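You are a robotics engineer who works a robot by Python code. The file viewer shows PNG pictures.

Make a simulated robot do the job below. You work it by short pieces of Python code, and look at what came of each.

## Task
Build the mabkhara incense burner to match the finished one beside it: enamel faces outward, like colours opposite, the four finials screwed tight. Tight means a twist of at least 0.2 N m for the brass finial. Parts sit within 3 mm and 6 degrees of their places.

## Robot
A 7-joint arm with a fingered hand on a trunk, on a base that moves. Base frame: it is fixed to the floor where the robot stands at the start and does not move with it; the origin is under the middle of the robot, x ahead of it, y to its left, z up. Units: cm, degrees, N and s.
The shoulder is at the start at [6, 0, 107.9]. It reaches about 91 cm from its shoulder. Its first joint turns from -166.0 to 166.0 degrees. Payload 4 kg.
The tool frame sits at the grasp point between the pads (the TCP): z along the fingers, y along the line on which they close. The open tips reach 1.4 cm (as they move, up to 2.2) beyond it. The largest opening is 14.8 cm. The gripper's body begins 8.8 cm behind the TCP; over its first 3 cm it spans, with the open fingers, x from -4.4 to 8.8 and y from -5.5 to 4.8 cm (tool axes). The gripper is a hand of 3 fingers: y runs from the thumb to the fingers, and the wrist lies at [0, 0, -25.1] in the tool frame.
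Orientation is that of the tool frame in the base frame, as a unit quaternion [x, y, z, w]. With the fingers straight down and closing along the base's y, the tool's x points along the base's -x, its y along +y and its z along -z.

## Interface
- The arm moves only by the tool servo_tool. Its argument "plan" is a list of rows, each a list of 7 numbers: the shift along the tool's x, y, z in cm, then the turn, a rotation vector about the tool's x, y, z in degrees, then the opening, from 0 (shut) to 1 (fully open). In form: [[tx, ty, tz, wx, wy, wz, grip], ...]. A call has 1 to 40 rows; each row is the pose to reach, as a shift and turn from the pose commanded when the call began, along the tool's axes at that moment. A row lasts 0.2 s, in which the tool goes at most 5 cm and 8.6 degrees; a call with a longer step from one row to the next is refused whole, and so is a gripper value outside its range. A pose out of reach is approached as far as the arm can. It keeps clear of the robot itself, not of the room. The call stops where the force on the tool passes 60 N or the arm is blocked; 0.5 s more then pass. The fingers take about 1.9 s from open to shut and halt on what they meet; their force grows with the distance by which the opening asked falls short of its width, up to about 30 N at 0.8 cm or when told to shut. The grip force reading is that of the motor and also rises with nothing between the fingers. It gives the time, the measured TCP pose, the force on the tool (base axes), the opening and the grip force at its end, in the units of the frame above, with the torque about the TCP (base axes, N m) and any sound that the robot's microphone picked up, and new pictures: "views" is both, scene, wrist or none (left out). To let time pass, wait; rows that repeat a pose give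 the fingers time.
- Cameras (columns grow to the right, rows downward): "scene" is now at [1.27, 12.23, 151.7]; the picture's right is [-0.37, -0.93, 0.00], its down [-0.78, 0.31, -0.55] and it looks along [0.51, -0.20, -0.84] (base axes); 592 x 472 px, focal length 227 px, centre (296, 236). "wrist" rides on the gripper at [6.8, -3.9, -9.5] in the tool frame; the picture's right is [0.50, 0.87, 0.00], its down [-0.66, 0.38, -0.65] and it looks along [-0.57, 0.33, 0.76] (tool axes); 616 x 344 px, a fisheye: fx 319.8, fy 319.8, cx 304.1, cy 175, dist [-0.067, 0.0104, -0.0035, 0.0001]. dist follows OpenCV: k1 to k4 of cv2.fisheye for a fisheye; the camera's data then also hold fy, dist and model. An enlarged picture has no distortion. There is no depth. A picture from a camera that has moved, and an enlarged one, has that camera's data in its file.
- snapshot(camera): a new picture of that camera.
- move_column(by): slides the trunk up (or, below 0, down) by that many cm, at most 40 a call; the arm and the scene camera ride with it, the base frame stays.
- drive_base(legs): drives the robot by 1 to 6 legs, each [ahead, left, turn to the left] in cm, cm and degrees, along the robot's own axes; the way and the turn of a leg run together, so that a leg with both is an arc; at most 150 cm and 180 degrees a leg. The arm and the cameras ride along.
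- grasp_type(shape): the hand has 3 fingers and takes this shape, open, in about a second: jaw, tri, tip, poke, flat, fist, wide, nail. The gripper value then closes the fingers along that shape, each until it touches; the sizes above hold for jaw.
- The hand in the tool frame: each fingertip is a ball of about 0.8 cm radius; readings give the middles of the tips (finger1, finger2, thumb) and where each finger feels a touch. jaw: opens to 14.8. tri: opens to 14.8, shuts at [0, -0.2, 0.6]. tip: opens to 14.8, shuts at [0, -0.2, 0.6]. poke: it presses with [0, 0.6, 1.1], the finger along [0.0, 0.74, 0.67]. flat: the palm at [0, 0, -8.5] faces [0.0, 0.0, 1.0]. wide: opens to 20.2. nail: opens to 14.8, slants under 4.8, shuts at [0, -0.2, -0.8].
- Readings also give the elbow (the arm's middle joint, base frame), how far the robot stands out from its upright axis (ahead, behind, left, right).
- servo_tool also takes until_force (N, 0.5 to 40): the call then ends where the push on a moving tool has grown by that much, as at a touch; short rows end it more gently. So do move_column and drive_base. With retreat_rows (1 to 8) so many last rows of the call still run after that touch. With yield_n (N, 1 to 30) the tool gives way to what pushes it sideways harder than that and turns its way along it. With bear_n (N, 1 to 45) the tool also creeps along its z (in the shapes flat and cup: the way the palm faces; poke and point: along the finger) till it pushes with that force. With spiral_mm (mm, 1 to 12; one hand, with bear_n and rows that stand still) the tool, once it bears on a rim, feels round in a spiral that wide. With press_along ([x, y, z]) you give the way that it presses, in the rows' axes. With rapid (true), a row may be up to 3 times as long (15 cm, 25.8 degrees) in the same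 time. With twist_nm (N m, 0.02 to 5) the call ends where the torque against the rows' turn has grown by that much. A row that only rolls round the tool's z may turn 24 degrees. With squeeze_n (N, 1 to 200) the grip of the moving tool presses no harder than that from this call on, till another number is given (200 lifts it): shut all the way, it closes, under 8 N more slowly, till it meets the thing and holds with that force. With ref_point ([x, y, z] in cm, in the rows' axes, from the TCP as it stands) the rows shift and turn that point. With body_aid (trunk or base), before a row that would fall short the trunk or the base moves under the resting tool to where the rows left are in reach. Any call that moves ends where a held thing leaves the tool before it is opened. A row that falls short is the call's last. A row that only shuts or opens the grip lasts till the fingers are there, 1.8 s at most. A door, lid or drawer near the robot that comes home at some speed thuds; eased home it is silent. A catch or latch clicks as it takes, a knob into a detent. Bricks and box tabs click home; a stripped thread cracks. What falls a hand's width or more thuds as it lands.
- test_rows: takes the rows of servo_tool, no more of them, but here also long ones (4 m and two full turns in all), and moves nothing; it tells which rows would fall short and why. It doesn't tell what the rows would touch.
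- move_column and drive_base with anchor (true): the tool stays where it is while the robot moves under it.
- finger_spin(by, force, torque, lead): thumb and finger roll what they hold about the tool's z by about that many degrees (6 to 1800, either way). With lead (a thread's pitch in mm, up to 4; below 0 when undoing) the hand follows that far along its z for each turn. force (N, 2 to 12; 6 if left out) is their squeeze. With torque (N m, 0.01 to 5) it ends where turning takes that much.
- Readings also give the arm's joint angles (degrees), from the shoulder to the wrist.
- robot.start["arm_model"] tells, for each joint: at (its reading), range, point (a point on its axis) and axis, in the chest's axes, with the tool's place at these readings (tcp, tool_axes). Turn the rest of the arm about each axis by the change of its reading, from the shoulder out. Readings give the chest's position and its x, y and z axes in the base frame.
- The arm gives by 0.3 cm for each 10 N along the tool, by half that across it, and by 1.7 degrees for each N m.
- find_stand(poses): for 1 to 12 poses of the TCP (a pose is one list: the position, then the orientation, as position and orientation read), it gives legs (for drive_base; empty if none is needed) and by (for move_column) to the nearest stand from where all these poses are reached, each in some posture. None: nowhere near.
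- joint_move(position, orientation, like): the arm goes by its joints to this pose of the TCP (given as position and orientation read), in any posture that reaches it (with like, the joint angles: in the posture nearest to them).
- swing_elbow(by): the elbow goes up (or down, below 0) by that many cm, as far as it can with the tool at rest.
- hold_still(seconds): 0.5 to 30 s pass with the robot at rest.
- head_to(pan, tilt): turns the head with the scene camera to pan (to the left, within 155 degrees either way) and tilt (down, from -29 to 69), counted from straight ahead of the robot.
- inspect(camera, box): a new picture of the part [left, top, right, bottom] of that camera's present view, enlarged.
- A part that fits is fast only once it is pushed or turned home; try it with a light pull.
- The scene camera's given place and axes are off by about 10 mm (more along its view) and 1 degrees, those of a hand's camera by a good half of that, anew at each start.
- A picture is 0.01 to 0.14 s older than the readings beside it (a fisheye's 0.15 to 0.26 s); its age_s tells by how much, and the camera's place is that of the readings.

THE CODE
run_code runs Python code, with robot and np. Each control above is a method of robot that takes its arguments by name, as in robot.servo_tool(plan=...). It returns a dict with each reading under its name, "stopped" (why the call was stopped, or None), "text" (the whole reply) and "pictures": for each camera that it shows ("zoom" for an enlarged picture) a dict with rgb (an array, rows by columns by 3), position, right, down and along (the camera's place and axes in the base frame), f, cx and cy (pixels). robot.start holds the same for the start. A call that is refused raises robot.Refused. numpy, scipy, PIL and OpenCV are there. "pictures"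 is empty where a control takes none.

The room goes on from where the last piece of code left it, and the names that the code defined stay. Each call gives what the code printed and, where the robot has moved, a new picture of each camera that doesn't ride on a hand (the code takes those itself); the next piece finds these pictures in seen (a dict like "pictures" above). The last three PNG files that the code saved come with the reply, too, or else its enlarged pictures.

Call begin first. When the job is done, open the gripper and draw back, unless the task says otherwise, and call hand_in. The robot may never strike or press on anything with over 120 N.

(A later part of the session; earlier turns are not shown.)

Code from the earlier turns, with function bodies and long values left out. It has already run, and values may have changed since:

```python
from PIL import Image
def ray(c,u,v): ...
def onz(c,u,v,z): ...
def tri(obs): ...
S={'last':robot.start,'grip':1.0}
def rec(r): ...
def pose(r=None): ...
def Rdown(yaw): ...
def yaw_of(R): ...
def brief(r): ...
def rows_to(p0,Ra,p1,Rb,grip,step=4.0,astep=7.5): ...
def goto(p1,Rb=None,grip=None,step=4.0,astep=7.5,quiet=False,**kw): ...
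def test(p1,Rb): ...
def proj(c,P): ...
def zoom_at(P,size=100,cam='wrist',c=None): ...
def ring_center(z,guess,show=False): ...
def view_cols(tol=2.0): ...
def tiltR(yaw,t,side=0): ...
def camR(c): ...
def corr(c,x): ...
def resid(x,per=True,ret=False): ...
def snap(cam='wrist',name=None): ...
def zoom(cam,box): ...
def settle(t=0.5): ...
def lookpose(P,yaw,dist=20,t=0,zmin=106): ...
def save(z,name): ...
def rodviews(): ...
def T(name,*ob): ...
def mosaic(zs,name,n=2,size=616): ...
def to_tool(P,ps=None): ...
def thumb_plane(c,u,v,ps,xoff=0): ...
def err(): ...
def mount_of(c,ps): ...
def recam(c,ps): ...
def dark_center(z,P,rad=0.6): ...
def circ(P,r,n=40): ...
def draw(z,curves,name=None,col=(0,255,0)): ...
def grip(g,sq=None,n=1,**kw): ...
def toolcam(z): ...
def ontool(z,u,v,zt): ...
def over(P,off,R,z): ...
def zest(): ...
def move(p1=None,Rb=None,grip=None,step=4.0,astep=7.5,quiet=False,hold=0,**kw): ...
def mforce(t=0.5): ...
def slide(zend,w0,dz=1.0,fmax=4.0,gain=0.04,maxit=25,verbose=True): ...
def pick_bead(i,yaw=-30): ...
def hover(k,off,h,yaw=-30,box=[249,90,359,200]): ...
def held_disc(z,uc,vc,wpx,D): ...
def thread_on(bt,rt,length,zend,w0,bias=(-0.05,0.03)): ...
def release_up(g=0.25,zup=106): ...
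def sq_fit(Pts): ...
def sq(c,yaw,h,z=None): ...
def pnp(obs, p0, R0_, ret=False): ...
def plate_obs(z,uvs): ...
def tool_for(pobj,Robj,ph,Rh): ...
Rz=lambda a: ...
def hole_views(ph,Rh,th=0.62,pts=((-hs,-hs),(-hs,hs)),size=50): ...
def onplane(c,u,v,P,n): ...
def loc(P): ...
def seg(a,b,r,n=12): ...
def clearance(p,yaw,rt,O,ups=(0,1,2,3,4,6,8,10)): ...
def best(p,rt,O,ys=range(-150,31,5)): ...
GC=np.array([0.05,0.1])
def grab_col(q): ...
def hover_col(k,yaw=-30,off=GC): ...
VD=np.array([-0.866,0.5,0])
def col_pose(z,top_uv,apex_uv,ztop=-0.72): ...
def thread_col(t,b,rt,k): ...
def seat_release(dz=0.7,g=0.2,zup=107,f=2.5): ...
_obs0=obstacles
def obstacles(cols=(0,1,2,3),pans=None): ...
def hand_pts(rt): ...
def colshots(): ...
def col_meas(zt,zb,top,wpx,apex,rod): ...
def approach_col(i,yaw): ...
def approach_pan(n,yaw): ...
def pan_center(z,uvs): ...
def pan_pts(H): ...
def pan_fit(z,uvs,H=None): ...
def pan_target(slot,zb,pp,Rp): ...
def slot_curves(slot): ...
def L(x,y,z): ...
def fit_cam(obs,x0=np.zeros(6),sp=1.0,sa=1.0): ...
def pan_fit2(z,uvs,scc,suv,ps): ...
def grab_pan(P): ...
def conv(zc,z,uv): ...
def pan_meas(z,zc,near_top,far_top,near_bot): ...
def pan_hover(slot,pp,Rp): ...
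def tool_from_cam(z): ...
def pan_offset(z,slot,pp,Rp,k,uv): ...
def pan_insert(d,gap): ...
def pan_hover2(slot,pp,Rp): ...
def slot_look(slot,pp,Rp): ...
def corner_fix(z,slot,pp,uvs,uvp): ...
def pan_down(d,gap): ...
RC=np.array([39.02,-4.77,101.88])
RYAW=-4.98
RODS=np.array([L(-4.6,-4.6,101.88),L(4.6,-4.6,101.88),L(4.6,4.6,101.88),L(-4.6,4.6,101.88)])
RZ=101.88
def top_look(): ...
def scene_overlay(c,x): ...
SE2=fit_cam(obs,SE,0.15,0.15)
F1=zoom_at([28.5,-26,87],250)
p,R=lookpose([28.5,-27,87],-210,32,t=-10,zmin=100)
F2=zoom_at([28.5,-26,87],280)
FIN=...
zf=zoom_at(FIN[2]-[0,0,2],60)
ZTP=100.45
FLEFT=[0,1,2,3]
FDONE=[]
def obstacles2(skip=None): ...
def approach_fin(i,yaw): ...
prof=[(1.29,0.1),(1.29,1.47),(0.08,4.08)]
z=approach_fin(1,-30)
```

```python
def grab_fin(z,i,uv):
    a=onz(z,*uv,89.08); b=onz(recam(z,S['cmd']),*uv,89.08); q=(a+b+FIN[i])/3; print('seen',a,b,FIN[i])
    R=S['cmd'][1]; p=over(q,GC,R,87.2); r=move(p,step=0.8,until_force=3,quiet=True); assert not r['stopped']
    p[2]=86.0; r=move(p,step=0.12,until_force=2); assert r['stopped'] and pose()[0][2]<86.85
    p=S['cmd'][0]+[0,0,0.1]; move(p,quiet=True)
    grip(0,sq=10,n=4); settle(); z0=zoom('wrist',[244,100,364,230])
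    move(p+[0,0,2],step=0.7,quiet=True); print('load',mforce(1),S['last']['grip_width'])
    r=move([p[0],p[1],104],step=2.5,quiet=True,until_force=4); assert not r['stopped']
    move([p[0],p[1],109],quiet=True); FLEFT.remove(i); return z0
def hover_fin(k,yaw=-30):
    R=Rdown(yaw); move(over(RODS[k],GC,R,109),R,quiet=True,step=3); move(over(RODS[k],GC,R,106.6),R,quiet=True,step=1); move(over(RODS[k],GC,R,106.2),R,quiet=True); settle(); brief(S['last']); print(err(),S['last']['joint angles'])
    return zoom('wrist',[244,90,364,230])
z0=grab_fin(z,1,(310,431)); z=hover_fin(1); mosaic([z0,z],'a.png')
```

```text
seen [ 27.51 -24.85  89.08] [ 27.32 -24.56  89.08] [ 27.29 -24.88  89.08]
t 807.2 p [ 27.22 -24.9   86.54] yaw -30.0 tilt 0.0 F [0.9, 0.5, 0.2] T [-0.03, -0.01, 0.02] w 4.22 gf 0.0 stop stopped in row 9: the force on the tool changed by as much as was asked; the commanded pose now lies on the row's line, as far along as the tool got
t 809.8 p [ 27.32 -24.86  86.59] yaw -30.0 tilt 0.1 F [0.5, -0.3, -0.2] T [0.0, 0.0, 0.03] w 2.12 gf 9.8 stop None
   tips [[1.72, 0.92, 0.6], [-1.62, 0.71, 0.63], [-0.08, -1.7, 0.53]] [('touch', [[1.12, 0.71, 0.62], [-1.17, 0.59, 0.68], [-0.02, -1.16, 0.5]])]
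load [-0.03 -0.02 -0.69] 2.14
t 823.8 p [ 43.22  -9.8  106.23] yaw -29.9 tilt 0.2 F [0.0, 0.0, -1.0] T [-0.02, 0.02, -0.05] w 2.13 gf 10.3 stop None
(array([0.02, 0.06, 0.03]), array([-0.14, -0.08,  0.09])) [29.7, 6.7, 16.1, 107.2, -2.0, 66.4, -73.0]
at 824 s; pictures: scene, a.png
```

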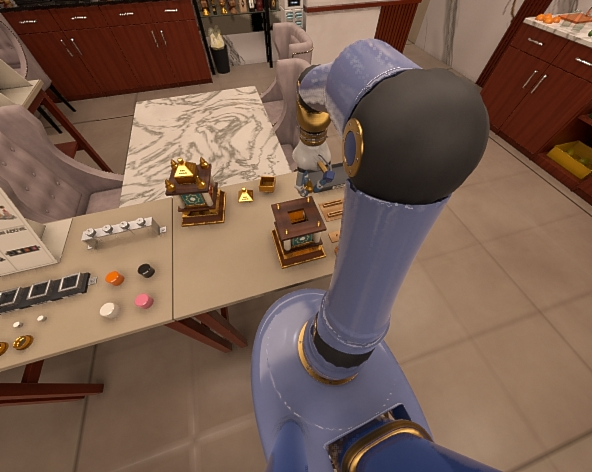

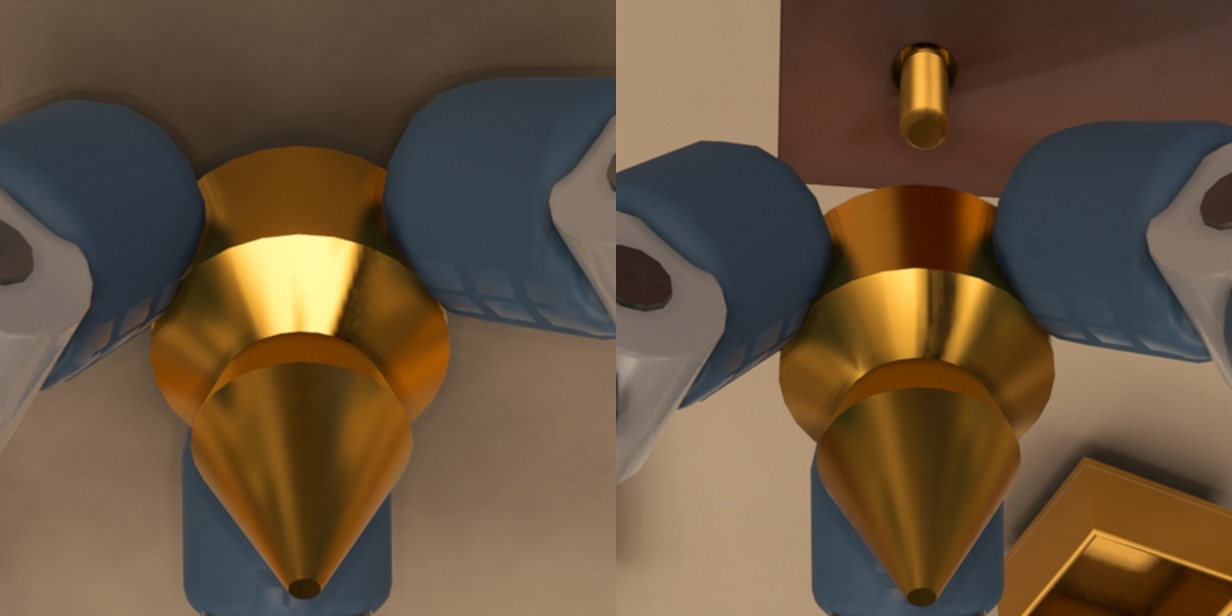

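```python
HF=1.58
def fin_meas(z,tip,apex,sh_apex,rod):
    t=ontool(z,*tip,HF-4.08); b=ontool(z,*apex,HF-0.08)+1.29*VD; s=ontool(z,*sh_apex,HF-1.47)+1.29*VD; rt=ontool(z,*rod,zest()-RZ)
    print('tip',t,'shoulder',s,'bottom',b,'rod',rt,onz(z,*rod,RZ)); return t,(b+s)/2,rt
fin_meas(z0,(304,589),(298,146),(299,235),(300,100))
t,b,rt=fin_meas(z,(305,597),(302,184),(302,269),(309,129))
def fin_set(b,rt):
    d=S['cmd'][1].apply([*(rt-b)[:2],0]); d[:2]+=0.3*err()[0][:2]; print('shift',d); p=S['cmd'][0]+d
    move([p[0],p[1],RZ+HF+1.0],quiet=True,step=1); move([p[0],p[1],RZ+HF+0.4],quiet=True)
    r=move([p[0],p[1],RZ+HF-1.3],step=0.1,until_force=2.5); dep=RZ+HF-pose()[0][2]; print('depth',dep,mforce(),S['last']['torque']); return dep
dep=fin_set(b,rt); save(zoom('wrist',[244,90,364,230]),'a.png'); save(zoom_at(RODS[1],30,cam='scene'),'b.png')
```

```text
tip [-0.06  0.18 -2.5 ] shoulder [-0.05  0.13  0.11] bottom [-0.09  0.14  1.5 ] rod [-0.04  0.11  4.34] [ 15.58 -24.78 101.88]
tip [-0.13  0.22 -2.5 ] shoulder [-0.09  0.18  0.11] bottom [-0.1   0.18  1.5 ] rod [0.12 0.13 4.34] [ 43.16  -9.81 101.88]
shift [-0.2   0.09  0.  ]
t 826.8 p [ 42.93  -9.7  103.44] yaw -29.9 tilt 0.1 F [-0.5, 0.0, -0.1] T [-0.01, 0.0, -0.01] w 2.11 gf 10.0 stop stopped in row 6: the force on the tool changed by as much as was asked; the commanded pose now lies on the row's line, as far along as the tool got
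depth 0.01999999999999602 [ 0.01 -0.05  0.36] [0.0, 0.01, 0.0]
at 827 s; pictures: scene, a.png, b.png
```

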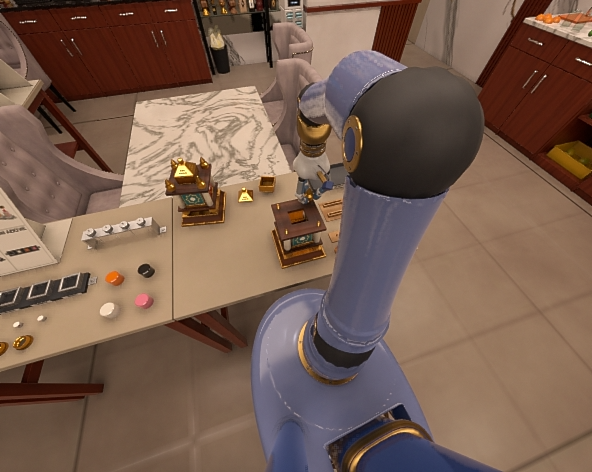

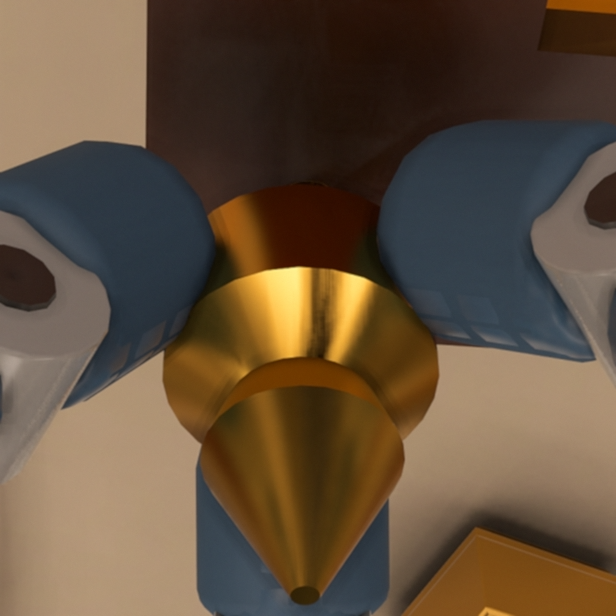

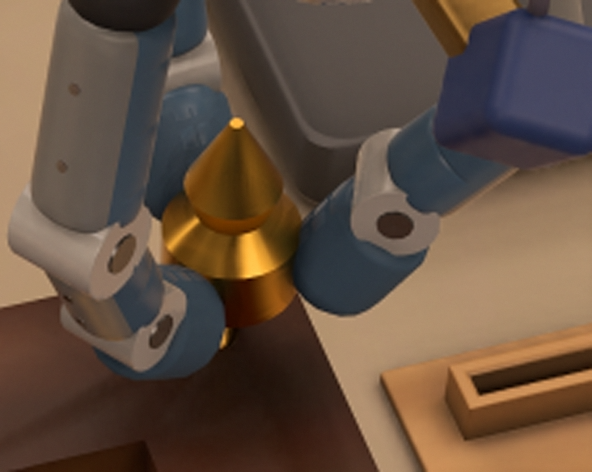

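```python
z=zoom('wrist',[244,90,364,230]); print('plate hole',ontool(z,312,181,zest()-ZTP)+0.39*VD,'finial',b)
s_=zoom_at([RC[0]+1,RC[1]-1,102.5],48,cam='scene'); draw(corr(s_,SE2),[circ(q,0.2) for q in RODS]+[circ([*RODS[1][:2],zest()+2.5],0.1)],'a.png'); save(s_,'b.png')
```

```text
plate hole [-0.07  0.28  2.99] finial [-0.09  0.18  0.8 ]
at 827 s; pictures: a.png, b.png
```

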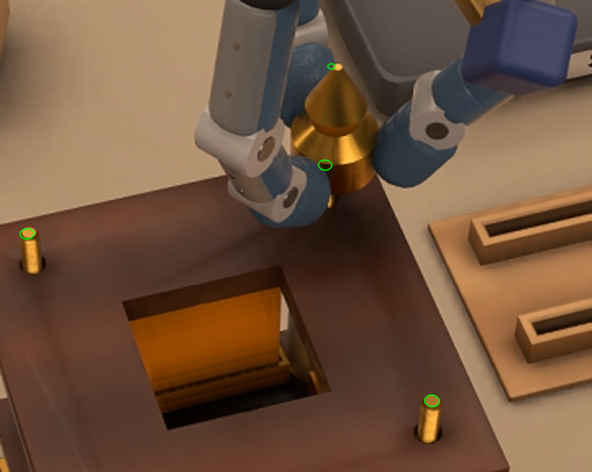

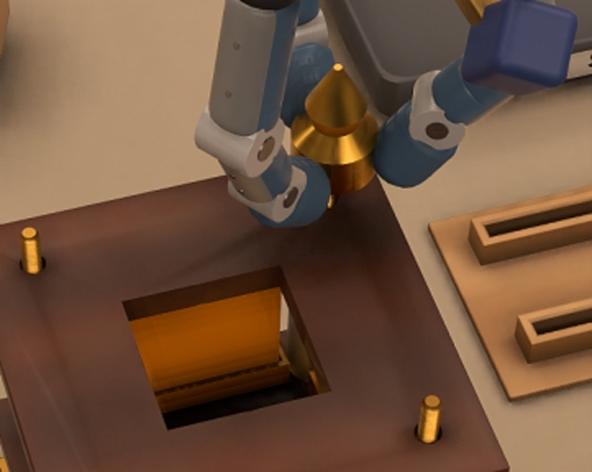

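```python
p=S['cmd'][0]+[0,0,0.3]; move(p,quiet=True); p=p+[0.06,0.12,0]; move(p,quiet=True)
r=move([p[0],p[1],RZ+HF-1.3],step=0.1,until_force=3.5); dep=RZ+HF-pose()[0][2]; print('depth',dep,mforce(),S['last']['torque'])
z=zoom('wrist',[244,90,364,230]); save(z,'b.png')
s_=zoom_at([RC[0]+1,RC[1]-1,102.5],48,cam='scene'); draw(corr(s_,SE2),[circ(q,0.2) for q in RODS]+[circ([*RODS[1][:2],zest()+2.5],0.1)],'a.png')
```

```text
t 830.1 p [ 42.9   -9.77 103.4 ] yaw -29.9 tilt 0.1 F [0.3, 0.6, -0.4] T [0.01, 0.01, 0.0] w 2.12 gf 10.1 stop stopped in row 7: the force on the tool changed by as much as was asked; the commanded pose now lies on the row's line, as far along as the tool got
depth 0.05999999999998806 [-0.03 -0.17 -0.38] [-0.02, -0.01, 0.0]
at 831 s; pictures: scene, b.png, a.png
```

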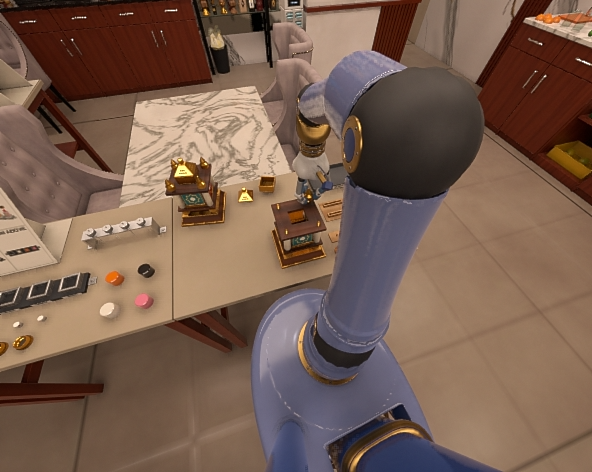

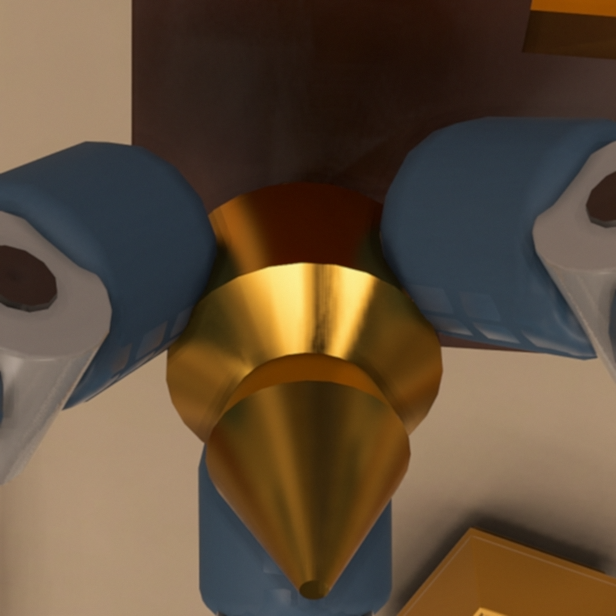

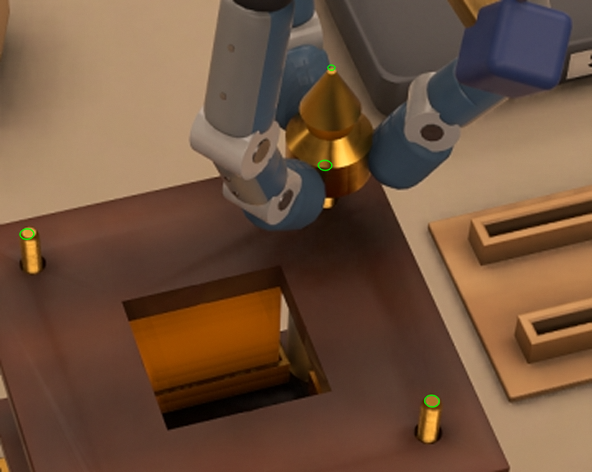

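```python
def wrist_turn(deg,ref,stepdeg=12,**kw):
    n=int(np.ceil(abs(deg)/stepdeg)); rows=[[0,0,0,0,0,deg*k/n,0] for k in range(1,n+1)]
    p0,Ra=S['cmd']; r=rec(robot.servo_tool(plan=rows,ref_point=[ref[0],ref[1],0],**kw))
    Rm=pose(r)[1]
    ang=deg if not r['stopped'] else np.degrees((Ra.inv()*Rm).as_rotvec()[2])
    Rb=Ra*Rz(ang); p=p0+Ra.apply([ref[0],ref[1],0])-Rb.apply([ref[0],ref[1],0]); p[2]=pose(r)[0][2]
    S['cmd']=(p,Rb); brief(r); print(r['text'][:0], r.get('sound'), r['joint angles']); return r
r=wrist_turn(170,[-0.05,0.14],bear_n=3,twist_nm=0.12); print(r['text']); print(mforce(),S['last']['torque'],err())
z=zoom('wrist',[244,90,364,230]); save(z,'b.png')
s_=zoom_at([RC[0]+1,RC[1]-1,102.5],48,cam='scene'); draw(corr(s_,SE2),[circ(q,0.2) for q in RODS]+[circ([*RODS[1][:2],zest()+2.5],0.1)],'a.png')
```

```text
t 834.1 p [ 43.28  -9.48 102.78] yaw 159.9 tilt 0.0 F [0.7, -0.4, -0.4] T [-0.04, 0.0, -0.01] w 2.12 gf 9.6 stop None
 None [15.0, 8.2, 0.6, 111.3, -0.1, 60.5, 95.8]
t: 834.1
position: [43.28, -9.48, 102.78]
orientation: [0.985, -0.175, 0.0, 0.0]
contact_force: [0.7, -0.4, -0.4]
torque: [-0.04, 0.0, -0.01]
grip_width: 2.12
grip_force: 9.6
shape: tip
fingertips: [[1.72, 0.92, 0.6], [-1.55, 0.85, 0.6], [-0.08, -1.7, 0.53]]
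touch: [[1.06, 0.73, 0.63], [-1.18, 0.64, 0.63], [-0.02, -1.08, 0.5]]
joint angles: [15.0, 8.2, 0.6, 111.3, -0.1, 60.5, 95.8]
elbow: [14.07, -2.19, 140.63]
joints allow a turn about the tool's z of: [80.0, -270.0]
trunk travel left (down, up): [-51.4, 7.6]
robot x, y, heading: [-0.34, 0.01, -0.3]
stands out: [53.8, 28.5, 31.4, 26.1]
chest position: [0.05, -0.06, 107.78]
chest axes: [[1.0, 0.0, -0.0001], [0.0, 1.0, 0.0], [0.0001, 0.0, 1.0]]
head pan, tilt: [-21.5, 57.0]
[ 0.28 -0.02 -0.75] [0.02, 0.05, 0.02] (array([ 0.02, -0.02,  0.  ]), array([0.  , 0.  , 0.08]))
at 835 s; pictures: scene, b.png, a.png
```

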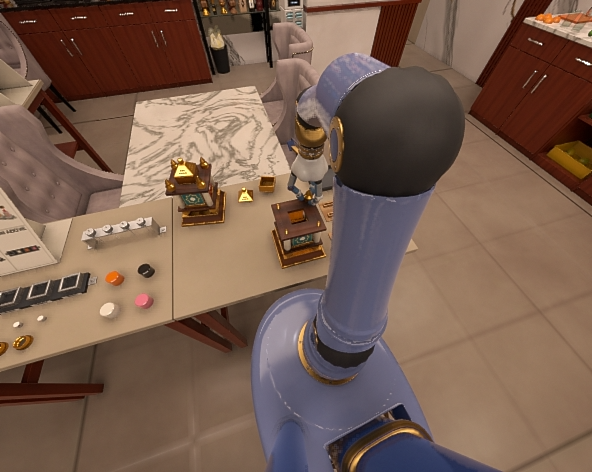

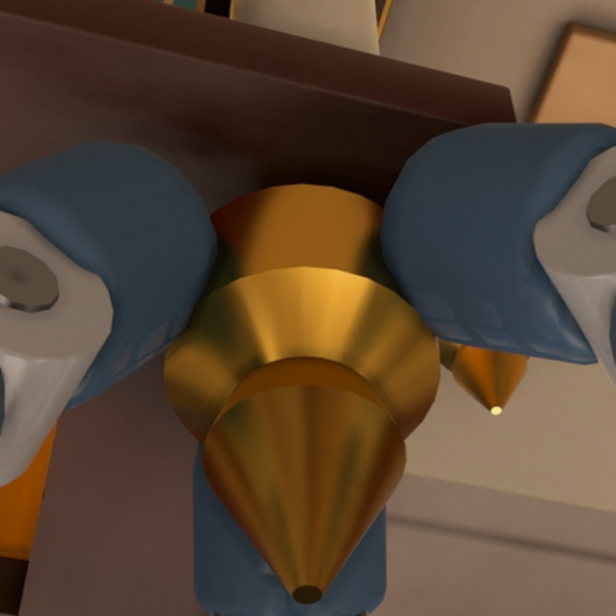

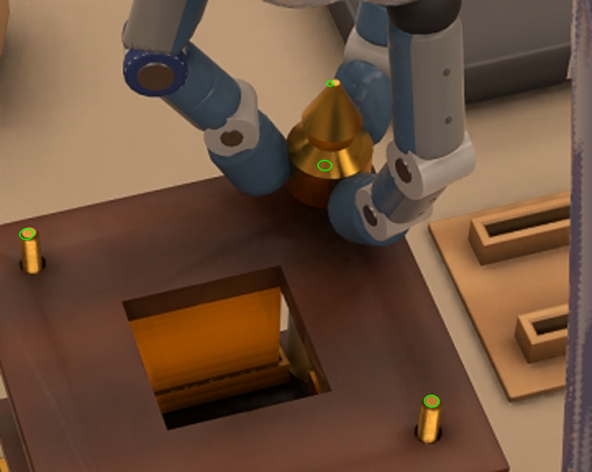

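```python
p=S['cmd'][0].copy(); p[2]=ZTP+HF+0.05; r=move(p,step=0.1,until_force=3); print('depth',RZ+HF-pose()[0][2],mforce(),S['last']['torque'])
s_=zoom_at([RC[0]+1,RC[1]-1,102.5],48,cam='scene'); draw(corr(s_,SE2),[circ(q,0.2) for q in RODS]+[circ([*RODS[1][:2],zest()+2.5],0.1)],'a.png')
```

```text
t 836.0 p [ 43.18  -9.49 102.59] yaw 160.2 tilt 0.1 F [0.7, -2.2, -1.7] T [0.01, 0.03, -0.02] w 2.12 gf 9.6 stop stopped in row 5: the force on the tool changed by as much as was asked; the commanded pose now lies on the row's line, as far along as the tool got
depth 0.8699999999999903 [-0.12 -2.41 -1.77] [-0.04, 0.01, 0.01]
at 837 s; pictures: scene, a.png
```

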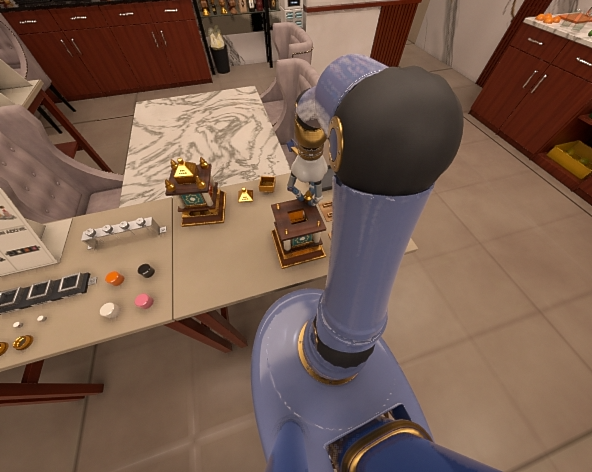

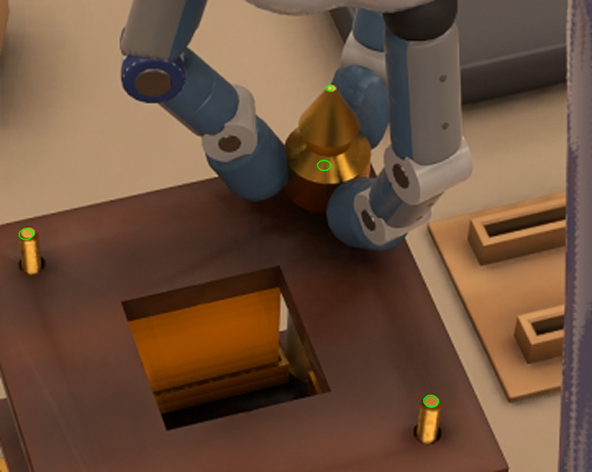

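```python
def relax(n=3):
    for _ in range(n):
        F=mforce()
        if np.hypot(*F[:2])<0.8: break
        move(S['cmd'][0]+[*np.clip(F[:2]*0.035,-0.12,0.12),0],quiet=True)
    print('relaxed',F)
relax()
r=rec(robot.finger_spin(by=360,lead=1.0,torque=0.1,force=6)); print(r['text'])
s_=zoom_at([RC[0]+1,RC[1]-1,102.5],48,cam='scene'); draw(corr(s_,SE2),[circ(q,0.2) for q in RODS],'a.png'); snap('wrist','w.png')
```

```text
relaxed [-0.25  1.49 -2.87]
t: 866.0
position: [43.13, -9.56, 102.41]
orientation: [0.984, -0.178, 0.002, -0.002]
contact_force: [-0.1, 0.5, -0.3]
mean force: [0.31, -0.36, -0.41]
torque: [-0.02, 0.06, -0.01]
grip_width: 2.92
grip_force: 0.0
shape: tip
fingertips: [[2.04, 1.15, 0.49], [-2.04, 1.18, 0.64], [0.01, -2.39, 0.62]]
joint angles: [8.7, 8.3, -6.4, 111.9, 1.3, 59.5, 94.7]
elbow: [14.19, -1.69, 140.69]
trunk travel left (down, up): [-51.3, 7.7]
robot x, y, heading: [-0.34, 0.01, -0.3]
stands out: [53.8, 28.5, 31.4, 26.1]
chest position: [0.04, -0.06, 107.78]
chest axes: [[1.0, 0.0, 0.0], [0.0, 1.0, 0.0], [0.0, 0.0, 1.0]]
head pan, tilt: [-21.5, 57.0]
fingers rolled: 360.0
strokes: 3
at 866 s; pictures: scene, a.png, w.png
```

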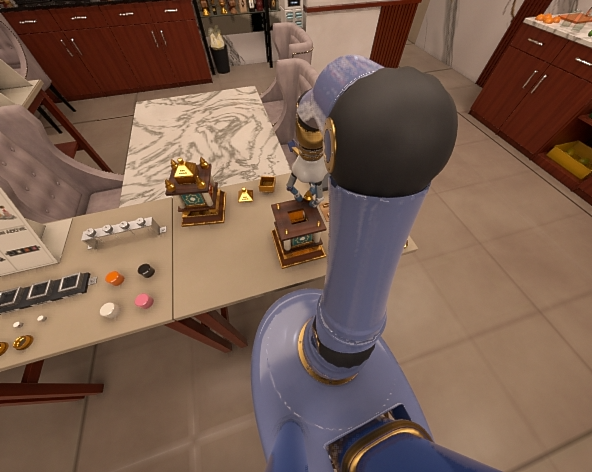

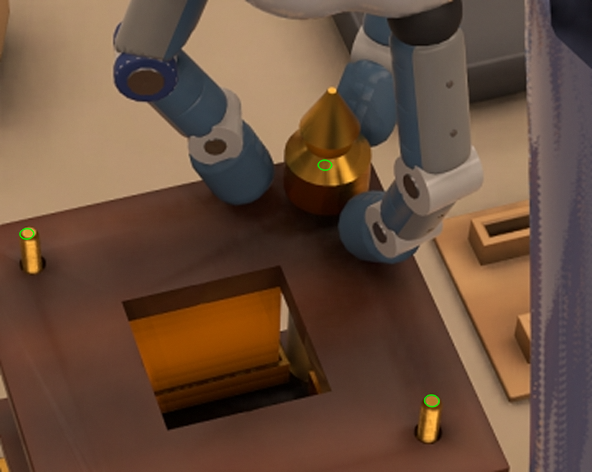

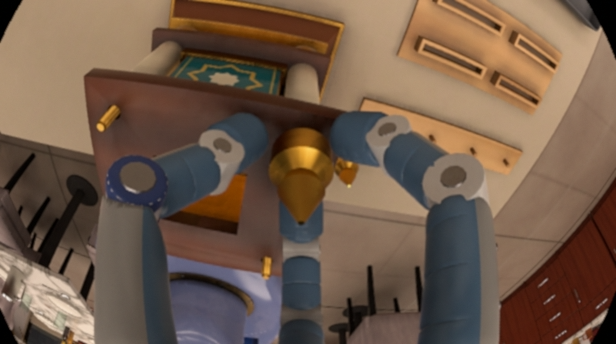

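```python
S['grip']=0.2; S['cmd']=(np.array([*(0.5*(pose()[0][:2]+S['cmd'][0][:2])),pose()[0][2]]),Rdown(yaw_of(pose()[1])))
def tip_px(k,name=None):
    c=corr(zoom_at([*RODS[k][:2],103],20,cam='scene'),SE2); return c
move(S['cmd'][0]+[0,0,0.15]); 
r=rec(robot.finger_spin(by=1080,lead=1.0,torque=0.1,force=6)); print(r['text'][-200:]); brief(r)
s_=zoom_at([RC[0]+1,RC[1]-1,102.5],48,cam='scene'); draw(corr(s_,SE2),[circ(q,0.2) for q in RODS]+[circ([*RODS[1][:2],ZTP+4.08],0.1)],'a.png'); snap('wrist','w.png')
```

```text
t 866.8 p [ 43.25  -9.49 102.63] yaw 159.5 tilt 0.3 F [-0.2, -0.1, 0.5] T [0.03, -0.01, -0.01] w 2.92 gf 0.1 stop None
ands out: [53.9, 28.5, 31.4, 26.1]
chest position: [0.04, -0.06, 107.78]
chest axes: [[1.0, 0.0, 0.0], [0.0, 1.0, 0.0], [0.0, 0.0, 1.0]]
head pan, tilt: [-21.5, 57.0]
fingers rolled: 1080.0
strokes: 7
t 934.9 p [ 43.15  -9.73 102.29] yaw 158.9 tilt 0.8 F [-0.5, -0.7, 0.1] T [0.01, 0.0, 0.0] w 3.13 gf 0.1 stop None
at 935 s; pictures: scene, a.png, w.png
```

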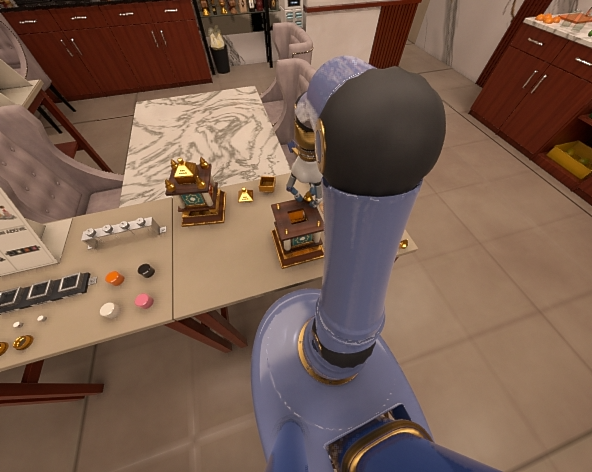

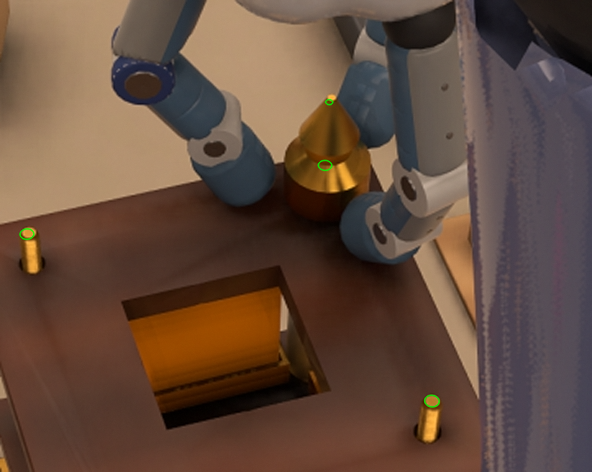

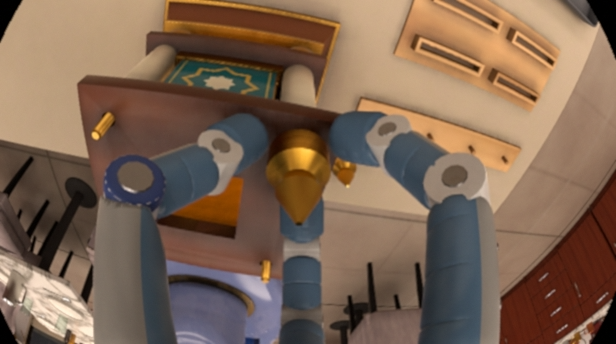

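```python
def resync():
    p,R=pose(); S['cmd']=(p,R)
def spin(by,torque=0.1,force=6):
    r=rec(robot.finger_spin(by=by,lead=1.0,torque=torque,force=force)); S['grip']=min(1,r['grip_width']/14.8); resync()
    print({k:v for k,v in r.items() if k not in robot.start and k not in('pictures','mean force')}); brief(r); return r
def fin_view(k,name='a.png'):
    s_=zoom_at([RC[0],RC[1],102.5],60,cam='scene'); draw(corr(s_,SE2),[circ(q,0.2) for j,q in enumerate(RODS) if j!=k and j not in FDONE]+[circ([*RODS[j][:2],ZTP+4.08],0.12) for j in FDONE+[k]],name)
r=spin(1080); fin_view(1); snap('wrist','w.png')
```

```text
{'fingers rolled': 63.0, 'strokes': 2}
t 951.3 p [ 43.12  -9.76 102.1 ] yaw 155.8 tilt 1.1 F [0.3, 0.4, -0.5] T [-0.04, 0.0, 0.03] w 3.34 gf 0.1 stop the twist at the wrist rose to the torque asked for
at 951 s; pictures: scene, a.png, w.png
```

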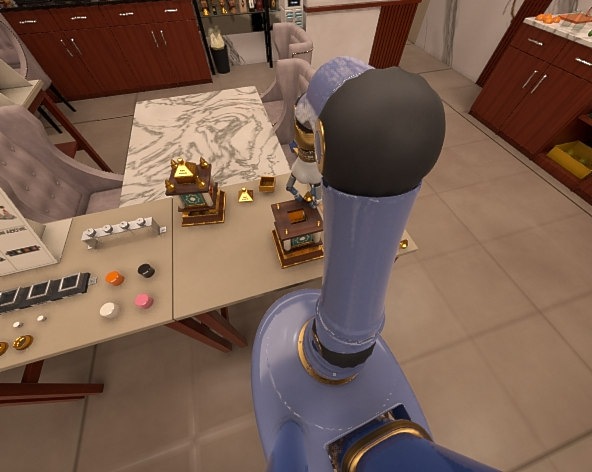

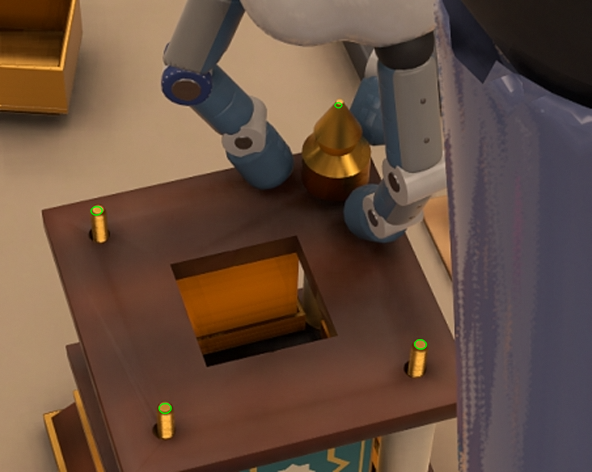

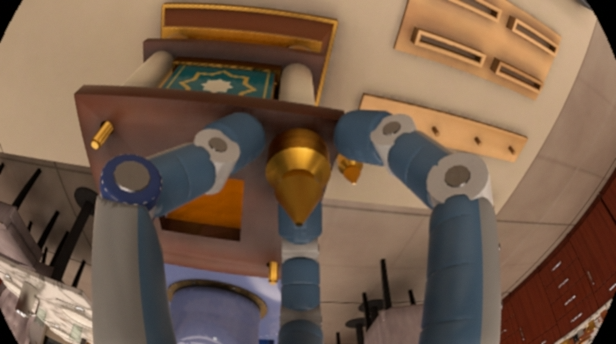

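```python
def torque_mean(n=6):
    Ts=[];Fs=[]
    for _ in range(n):
        r=settle(0.5); Ts.append(r['torque']); Fs.append(r['mean force'])
    return np.mean(Ts,0),np.mean(Fs,0)
def center_on(k,yaw,z=102.15,g=0.25):
    grip(g); p=np.array([*RODS[k][:2],z+0.25]); move(p,Rdown(yaw),quiet=True,until_force=5,astep=7); p[2]=z; move(p,quiet=True,until_force=3); settle(); brief(S['last'])
center_on(1,-120); T0,F0=torque_mean(); print('zero',T0,F0)
grip(0,sq=25,n=3); T1,F1_=torque_mean(); print('gripped',T1,F1_,S['last']['grip_force'])
sA=zoom_at([RC[0],RC[1],97],80,cam='scene')
for i in range(5):
    pc,Rc=S['cmd']; move(pc,Rc*Rz(3),quiet=True,astep=1.5); Tm,Fm=torque_mean(4); print(i,'yaw',round(yaw_of(pose()[1]),1),'T',np.round(Tm,3).tolist(),'F',Fm,S['last']['grip_force'])
    if abs(Tm[2])>0.2: break
sB=zoom_at([RC[0],RC[1],97],80,cam='scene'); Image.fromarray(np.hstack([sA['rgb'],sB['rgb']])).save('a.png')
```

```text
t 952.0 p [ 43.12  -9.77 102.13] yaw 155.8 tilt 1.1 F [0.1, -1.1, 0.8] T [0.0, 0.03, 0.01] w 3.65 gf 0.1 stop None
   tips [[2.31, 1.24, 0.57], [-2.31, 1.36, 0.58], [-0.05, -2.6, 0.61]] [('touch', [None, None, [-0.51, -2.8, 1.45]])]
t 956.2 p [ 43.29  -9.66 102.13] yaw -120.2 tilt 0.0 F [-0.7, 0.8, -0.6] T [-0.02, -0.05, 0.0] w 3.69 gf 0.1 stop None
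zero [-0.01  0.   -0.01] [-0.11  0.02  0.06]
t 961.3 p [ 43.27  -9.65 102.08] yaw -120.0 tilt 0.0 F [-2.4, -2.7, -0.4] T [-0.04, 0.04, 0.07] w 1.85 gf 25.6 stop None
   tips [[1.45, 0.73, 0.47], [-1.38, 0.84, 0.49], [0.0, -1.62, 0.45]] [('touch', [[1.09, 0.72, 0.51], [-1.13, 0.66, 0.43], [0.15, -1.34, 0.48]])]
gripped [ 0.  -0.   0.1] [-1.71 -1.88  0.09] 25.3
0 yaw -122.8 T [-0.01, -0.008, 0.125] F [-3.27  0.3   0.09] 25.1
1 yaw -125.7 T [0.032, 0.025, 0.118] F [-3.33  1.48 -0.03] 25.0
2 yaw -128.7 T [0.012, 0.032, 0.125] F [-4.4   3.63  0.19] 24.9
3 yaw -131.6 T [0.023, 0.012, 0.132] F [-2.6   2.94  0.02] 25.1
4 yaw -134.8 T [0.005, -0.005, 0.14] F [-2.4   3.25 -2.27] 24.1
at 979 s; pictures: scene, a.png
```

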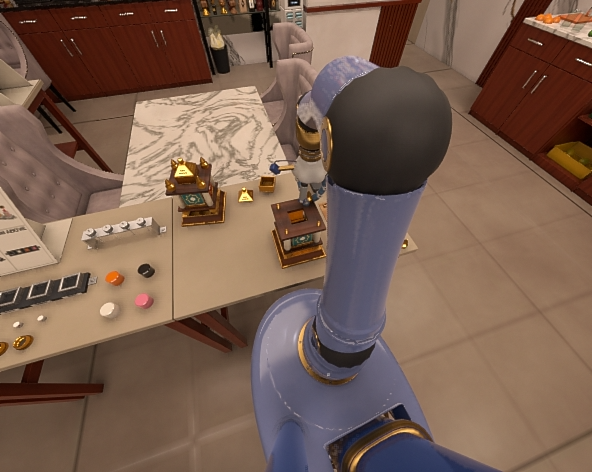

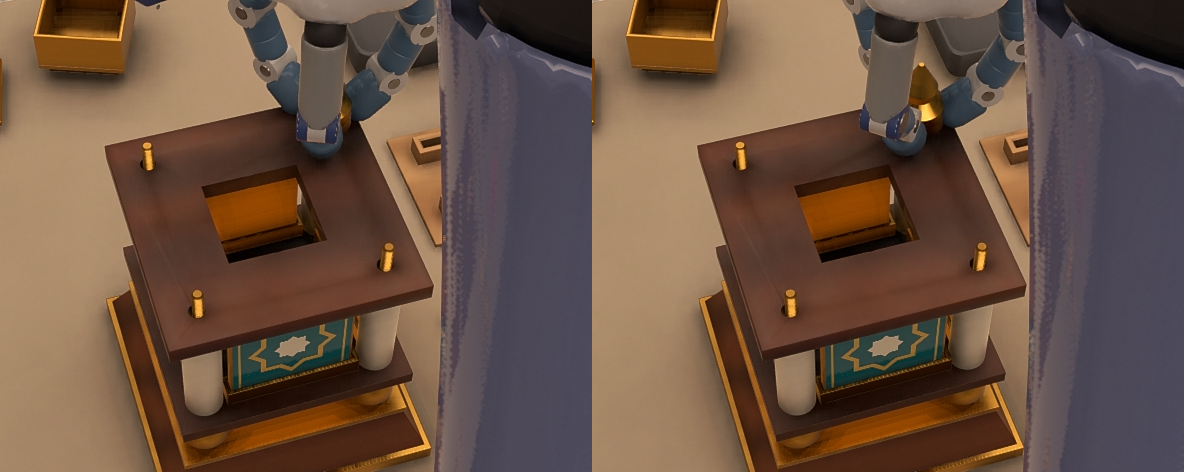

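```python
def tighten(maxsteps=12,step=10,target=0.26,verbose=True):
    for i in range(maxsteps):
        pc,Rc=S['cmd']; Fm=np.array(S['last'].get('mean force',[0,0,0])); dp=np.array([*np.clip(Fm[:2]*0.02,-0.08,0.08),np.clip(Fm[2]*0.02,-0.05,0.05)-0.1*step/360])
        r=move(pc+dp,Rc*Rz(step),quiet=True,astep=2.5); Tm,Fm=torque_mean(4); S['last']['mean force']=Fm
        if verbose: print(i,'yaw',round(yaw_of(pose()[1]),1),'z',pose()[0][2],'T',np.round(Tm,3).tolist(),'F',Fm,S['last']['grip_force'],S['last']['joint angles'][-1],r.get('sound'))
        if Tm[2]>=target or S['last']['joint angles'][-1]>155: break
    return Tm[2]
center_on(1,-60,z=102.3)
grip(0,sq=25,n=3); relax(); print(torque_mean(4)); za=zoom('wrist',[254,120,354,230])
Tz=tighten(); zb=zoom('wrist',[254,120,354,230]); mosaic([za,zb],'a.png')
```

```text
t 981.7 p [ 43.04  -9.66 102.02] yaw -135.0 tilt 0.1 F [-0.3, -0.1, 1.2] T [0.01, 0.0, -0.01] w 3.73 gf 0.1 stop None
   tips [[2.33, 1.29, 0.6], [-2.31, 1.29, 0.56], [0.02, -2.65, 0.61]] []
t 985.5 p [ 43.08  -9.54 102.43] yaw -59.8 tilt 0.1 F [0.0, 0.0, 0.5] T [-0.01, 0.03, -0.01] w 3.72 gf 0.1 stop None
t 987.0 p [ 43.06  -9.55 102.37] yaw -60.1 tilt 0.3 F [-0.6, -0.2, -0.7] T [-0.03, 0.01, -0.05] w 2.26 gf 17.5 stop None
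   tips [[1.53, 0.9, 0.5], [-1.63, 0.92, 0.54], [0.06, -1.74, 0.48]] [('touch', [[1.07, 0.59, 0.47], [-1.08, 0.67, 0.5], [-0.1, -1.23, 0.46]])]
relaxed [-0.51 -0.36 -0.05]
(array([ 0.  ,  0.01, -0.09]), array([-0.92, -0.47,  0.04]))
0 yaw -69.4 z 102.33 T [-0.012, 0.028, 0.118] F [-0.78 -1.25  0.14] 24.8 -35.6 None
1 yaw -79.6 z 102.33 T [-0.012, 0.012, 0.175] F [-0.05  2.92 -0.23] 24.7 -25.4 None
2 yaw -89.7 z 102.32 T [-0.015, -0.002, 0.185] F [-2.02  2.52 -0.15] 25.0 -15.7 None
3 yaw -99.3 z 102.3 T [-0.02, -0.01, 0.205] F [-1.09  0.12  0.39] 24.7 -5.7 None
4 yaw -109.5 z 102.31 T [-0.02, 0.04, 0.238] F [-2.3  0.7  0.7] 25.1 4.2 None
5 yaw -119.3 z 102.3 T [-0.03, -0.01, 0.255] F [ 2.5  -0.97  0.59] 25.2 13.7 None
6 yaw -129.4 z 102.3 T [-0.035, 0.008, 0.288] F [-0.71 -2.53  0.83] 24.3 24.1 None
at 1012 s; pictures: scene, a.png
```

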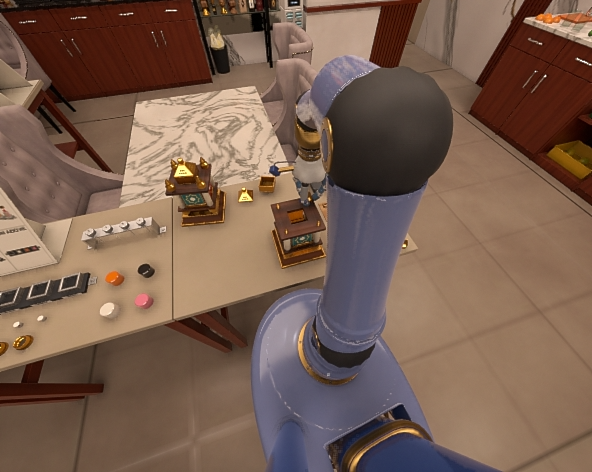

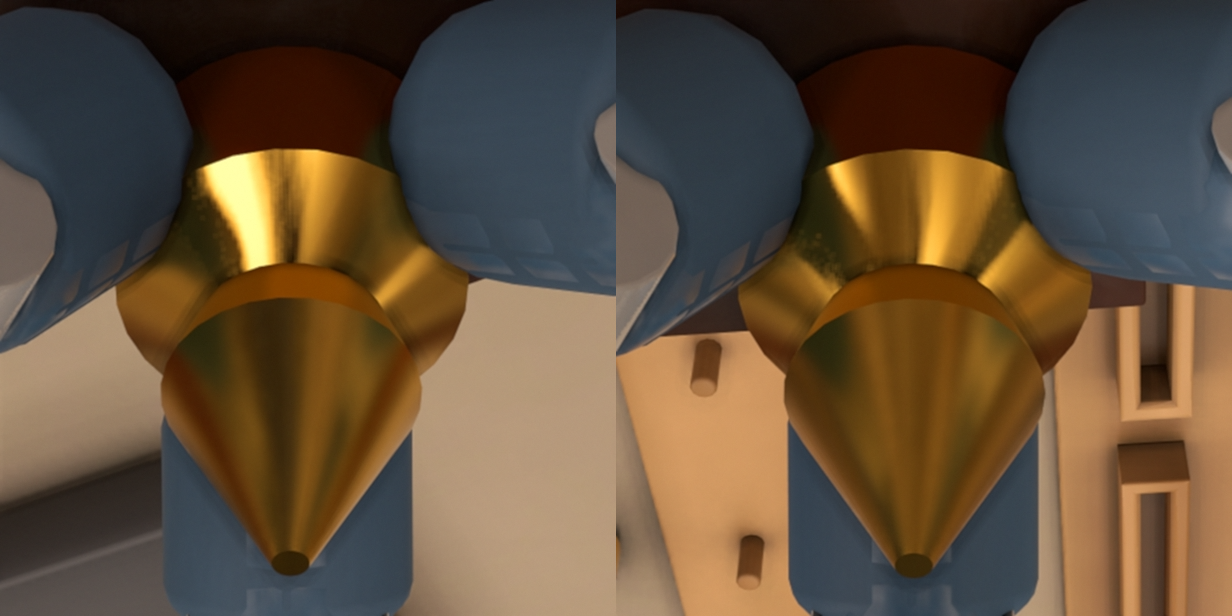

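```python
def leave(g=0.26):
    grip(g); p=S['cmd'][0].copy(); p[2]=110; move(p,step=1.5,until_force=4,quiet=True)
leave(); FDONE.append(1); TIGHT={1:Tz}
print(best([*FIN[2][:2],86.6],2.9,obstacles2(2)))
z=approach_fin(2,-70); draw(z,[circ([*FIN[2][:2],85+h],r) for r,h in prof],'b.png'); fin_view(1)
```

```text
t 1013.5 p [ 43.24  -9.44 102.32] yaw -129.8 tilt 0.3 F [0.6, -0.6, -0.1] T [-0.03, -0.01, -0.01] w 3.84 gf 0.0 stop None
   tips [[2.4, 1.31, 0.58], [-2.35, 1.37, 0.55], [0.04, -2.58, 0.53]] []
[(6.01, -100), (5.65, -105), (5.6, -95), (5.56, 25), (5.56, 15)]
t 1019.8 p [ 31.22 -30.31 110.29] yaw -69.8 tilt 0.2 F [0.2, 0.9, -1.0] T [0.02, 0.01, 0.0] w 4.1 gf 0.0 stop None
   tips [[2.51, 1.38, 0.68], [-2.46, 1.43, 0.58], [0.02, -2.95, 0.6]] []
(array([0.07, 0.04, 0.19]), array([-0.16, -0.03,  0.2 ])) [33.1, 21.9, -19.8, 118.0, 10.8, 41.6, -79.8]
at 1027 s; pictures: scene, b.png, a.png
```

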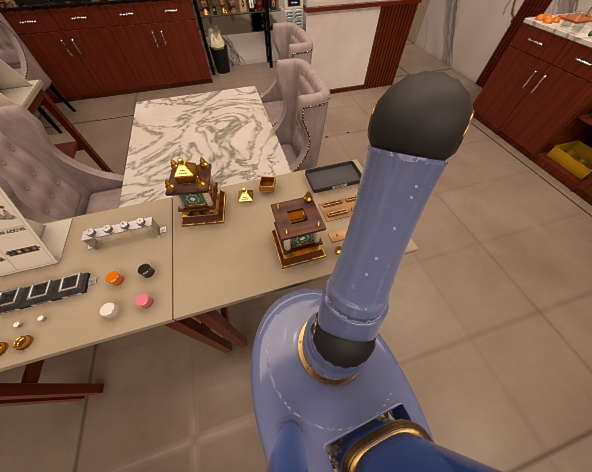

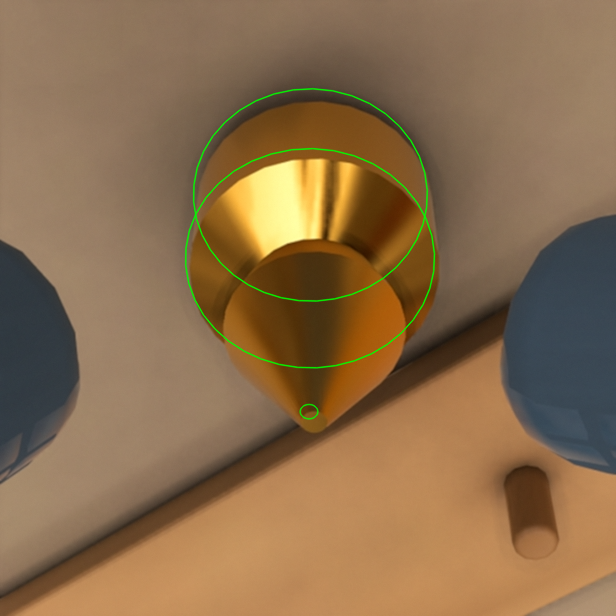

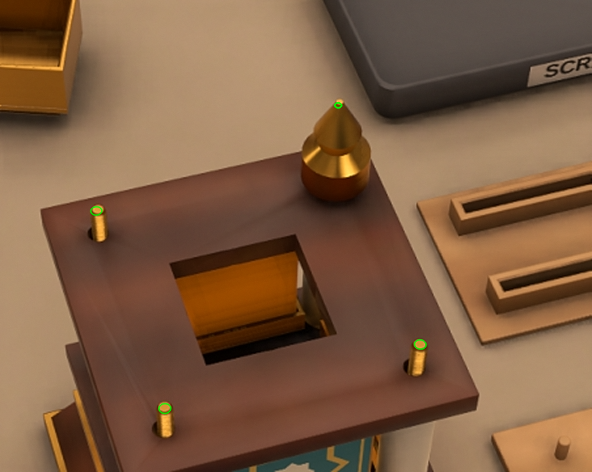

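```python
a=onz(z,0,598,85.0); b_=onz(z,510,306,85.0); d=(b_-a)/np.linalg.norm(b_-a); n=np.array([d[1],-d[0],0]); q=onz(z,314,421,89.08); print(a,b_,q,(a-q)@n,np.degrees(np.arctan2(n[1],n[0])))
print([( (a-FIN[i])@n) for i in range(4)])
```

```text
[ 33.12 -37.53  85.  ] [ 33.82 -29.49  85.  ] [ 31.34 -30.4   89.08] 2.390835582997498 -4.97803797472296
[np.float64(3.915509572522261), np.float64(6.905970675446566), np.float64(2.5101444424953523), np.float64(8.129312114700301)]
at 1027 s; pictures: none, as the robot has not moved
```

```python
GC=np.array([0.0,0.05]); FIN[2][:2]=(FIN[2][:2]+q[:2])/2
move([*FIN[2][:2],90.8],Rdown(-95),grip=0.25); grip(0.25); settle(); z=zoom_at(FIN[2]-[0,0,1.5],120); print(err())
draw(z,[circ([*FIN[2][:2],85+h],r) for r,h in prof],'b.png')
def grab_fin(q,i):
    R=S['cmd'][1]; p=over(q,GC,R,87.4); r=move(p,step=0.8,until_force=3,quiet=True); assert not r['stopped']
    p[2]=86.0; r=move(p,step=0.12,until_force=2); assert r['stopped'] and pose()[0][2]<86.85
    p=S['cmd'][0]+[0,0,0.15]; move(p,quiet=True)
    grip(0,sq=10,n=4); settle(); z0=zoom('wrist',[244,90,364,230])
    move(p+[0,0,2],step=0.7,quiet=True); print('load',mforce(1),S['last']['grip_width'])
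    r=move([p[0],p[1],104],step=2.5,quiet=True,until_force=4); assert not r['stopped']
    move([p[0],p[1],110],quiet=True); FLEFT.remove(i); return z0
def hover_fin(k,yaw=-30):
    R=Rdown(yaw); move(over(RODS[k],GC,R,110),R,quiet=True,step=3); move(over(RODS[k],GC,R,106.6),R,quiet=True,step=1); move(over(RODS[k],GC,R,106.2),R,quiet=True); settle(); brief(S['last']); print(err(),S['last']['joint angles'])
    return zoom('wrist',[244,90,364,230])
z0=grab_fin(FIN[2],2); z=hover_fin(3); mosaic([z0,z],'a.png')
```

```text
t 1028.4 p [ 31.34 -30.31  90.87] yaw -95.3 tilt 0.2 F [0.5, 0.4, -0.5] T [-0.01, 0.01, -0.03] w 3.64 gf 0.0 stop None
t 1028.6 p [ 31.33 -30.32  90.87] yaw -95.1 tilt 0.2 F [-0.4, 0.1, -0.5] T [0.01, 0.04, -0.01] w 3.66 gf 0.0 stop None
   tips [[2.19, 1.33, 0.55], [-2.32, 1.28, 0.62], [-0.07, -2.78, 0.59]] []
(array([0.06, 0.06, 0.08]), array([-0.16,  0.01,  0.06]))
t 1033.3 p [ 31.31 -30.25  86.62] yaw -94.9 tilt 0.2 F [1.4, 0.2, 0.7] T [0.02, 0.0, -0.01] w 3.68 gf 0.0 stop stopped in row 9: the force on the tool changed by as much as was asked; the commanded pose now lies on the row's line, as far along as the tool got
t 1035.9 p [ 31.28 -30.54  86.59] yaw -94.9 tilt 0.2 F [0.4, 0.1, 0.2] T [0.03, 0.03, -0.02] w 2.14 gf 8.7 stop None
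   tips [[1.62, 0.97, 0.59], [-1.39, 0.79, 0.54], [-0.09, -1.87, 0.64]] [('touch', [[1.21, 0.72, 0.6], [-0.94, 0.44, 0.62], [-0.02, -1.33, 0.57]])]
load [-0.14 -0.14 -0.75] 2.07
t 1050.6 p [ 34.75   0.22 106.2 ] yaw -30.3 tilt 0.2 F [-0.1, 0.3, -1.3] T [-0.02, 0.01, -0.01] w 2.1 gf 10.0 stop None
(array([-0.06,  0.05,  0.  ]), array([-0.14, -0.08, -0.27])) [-1.3, -9.8, -0.7, 124.9, -0.3, 64.8, -59.2]
at 1051 s; pictures: scene, b.png, a.png
```

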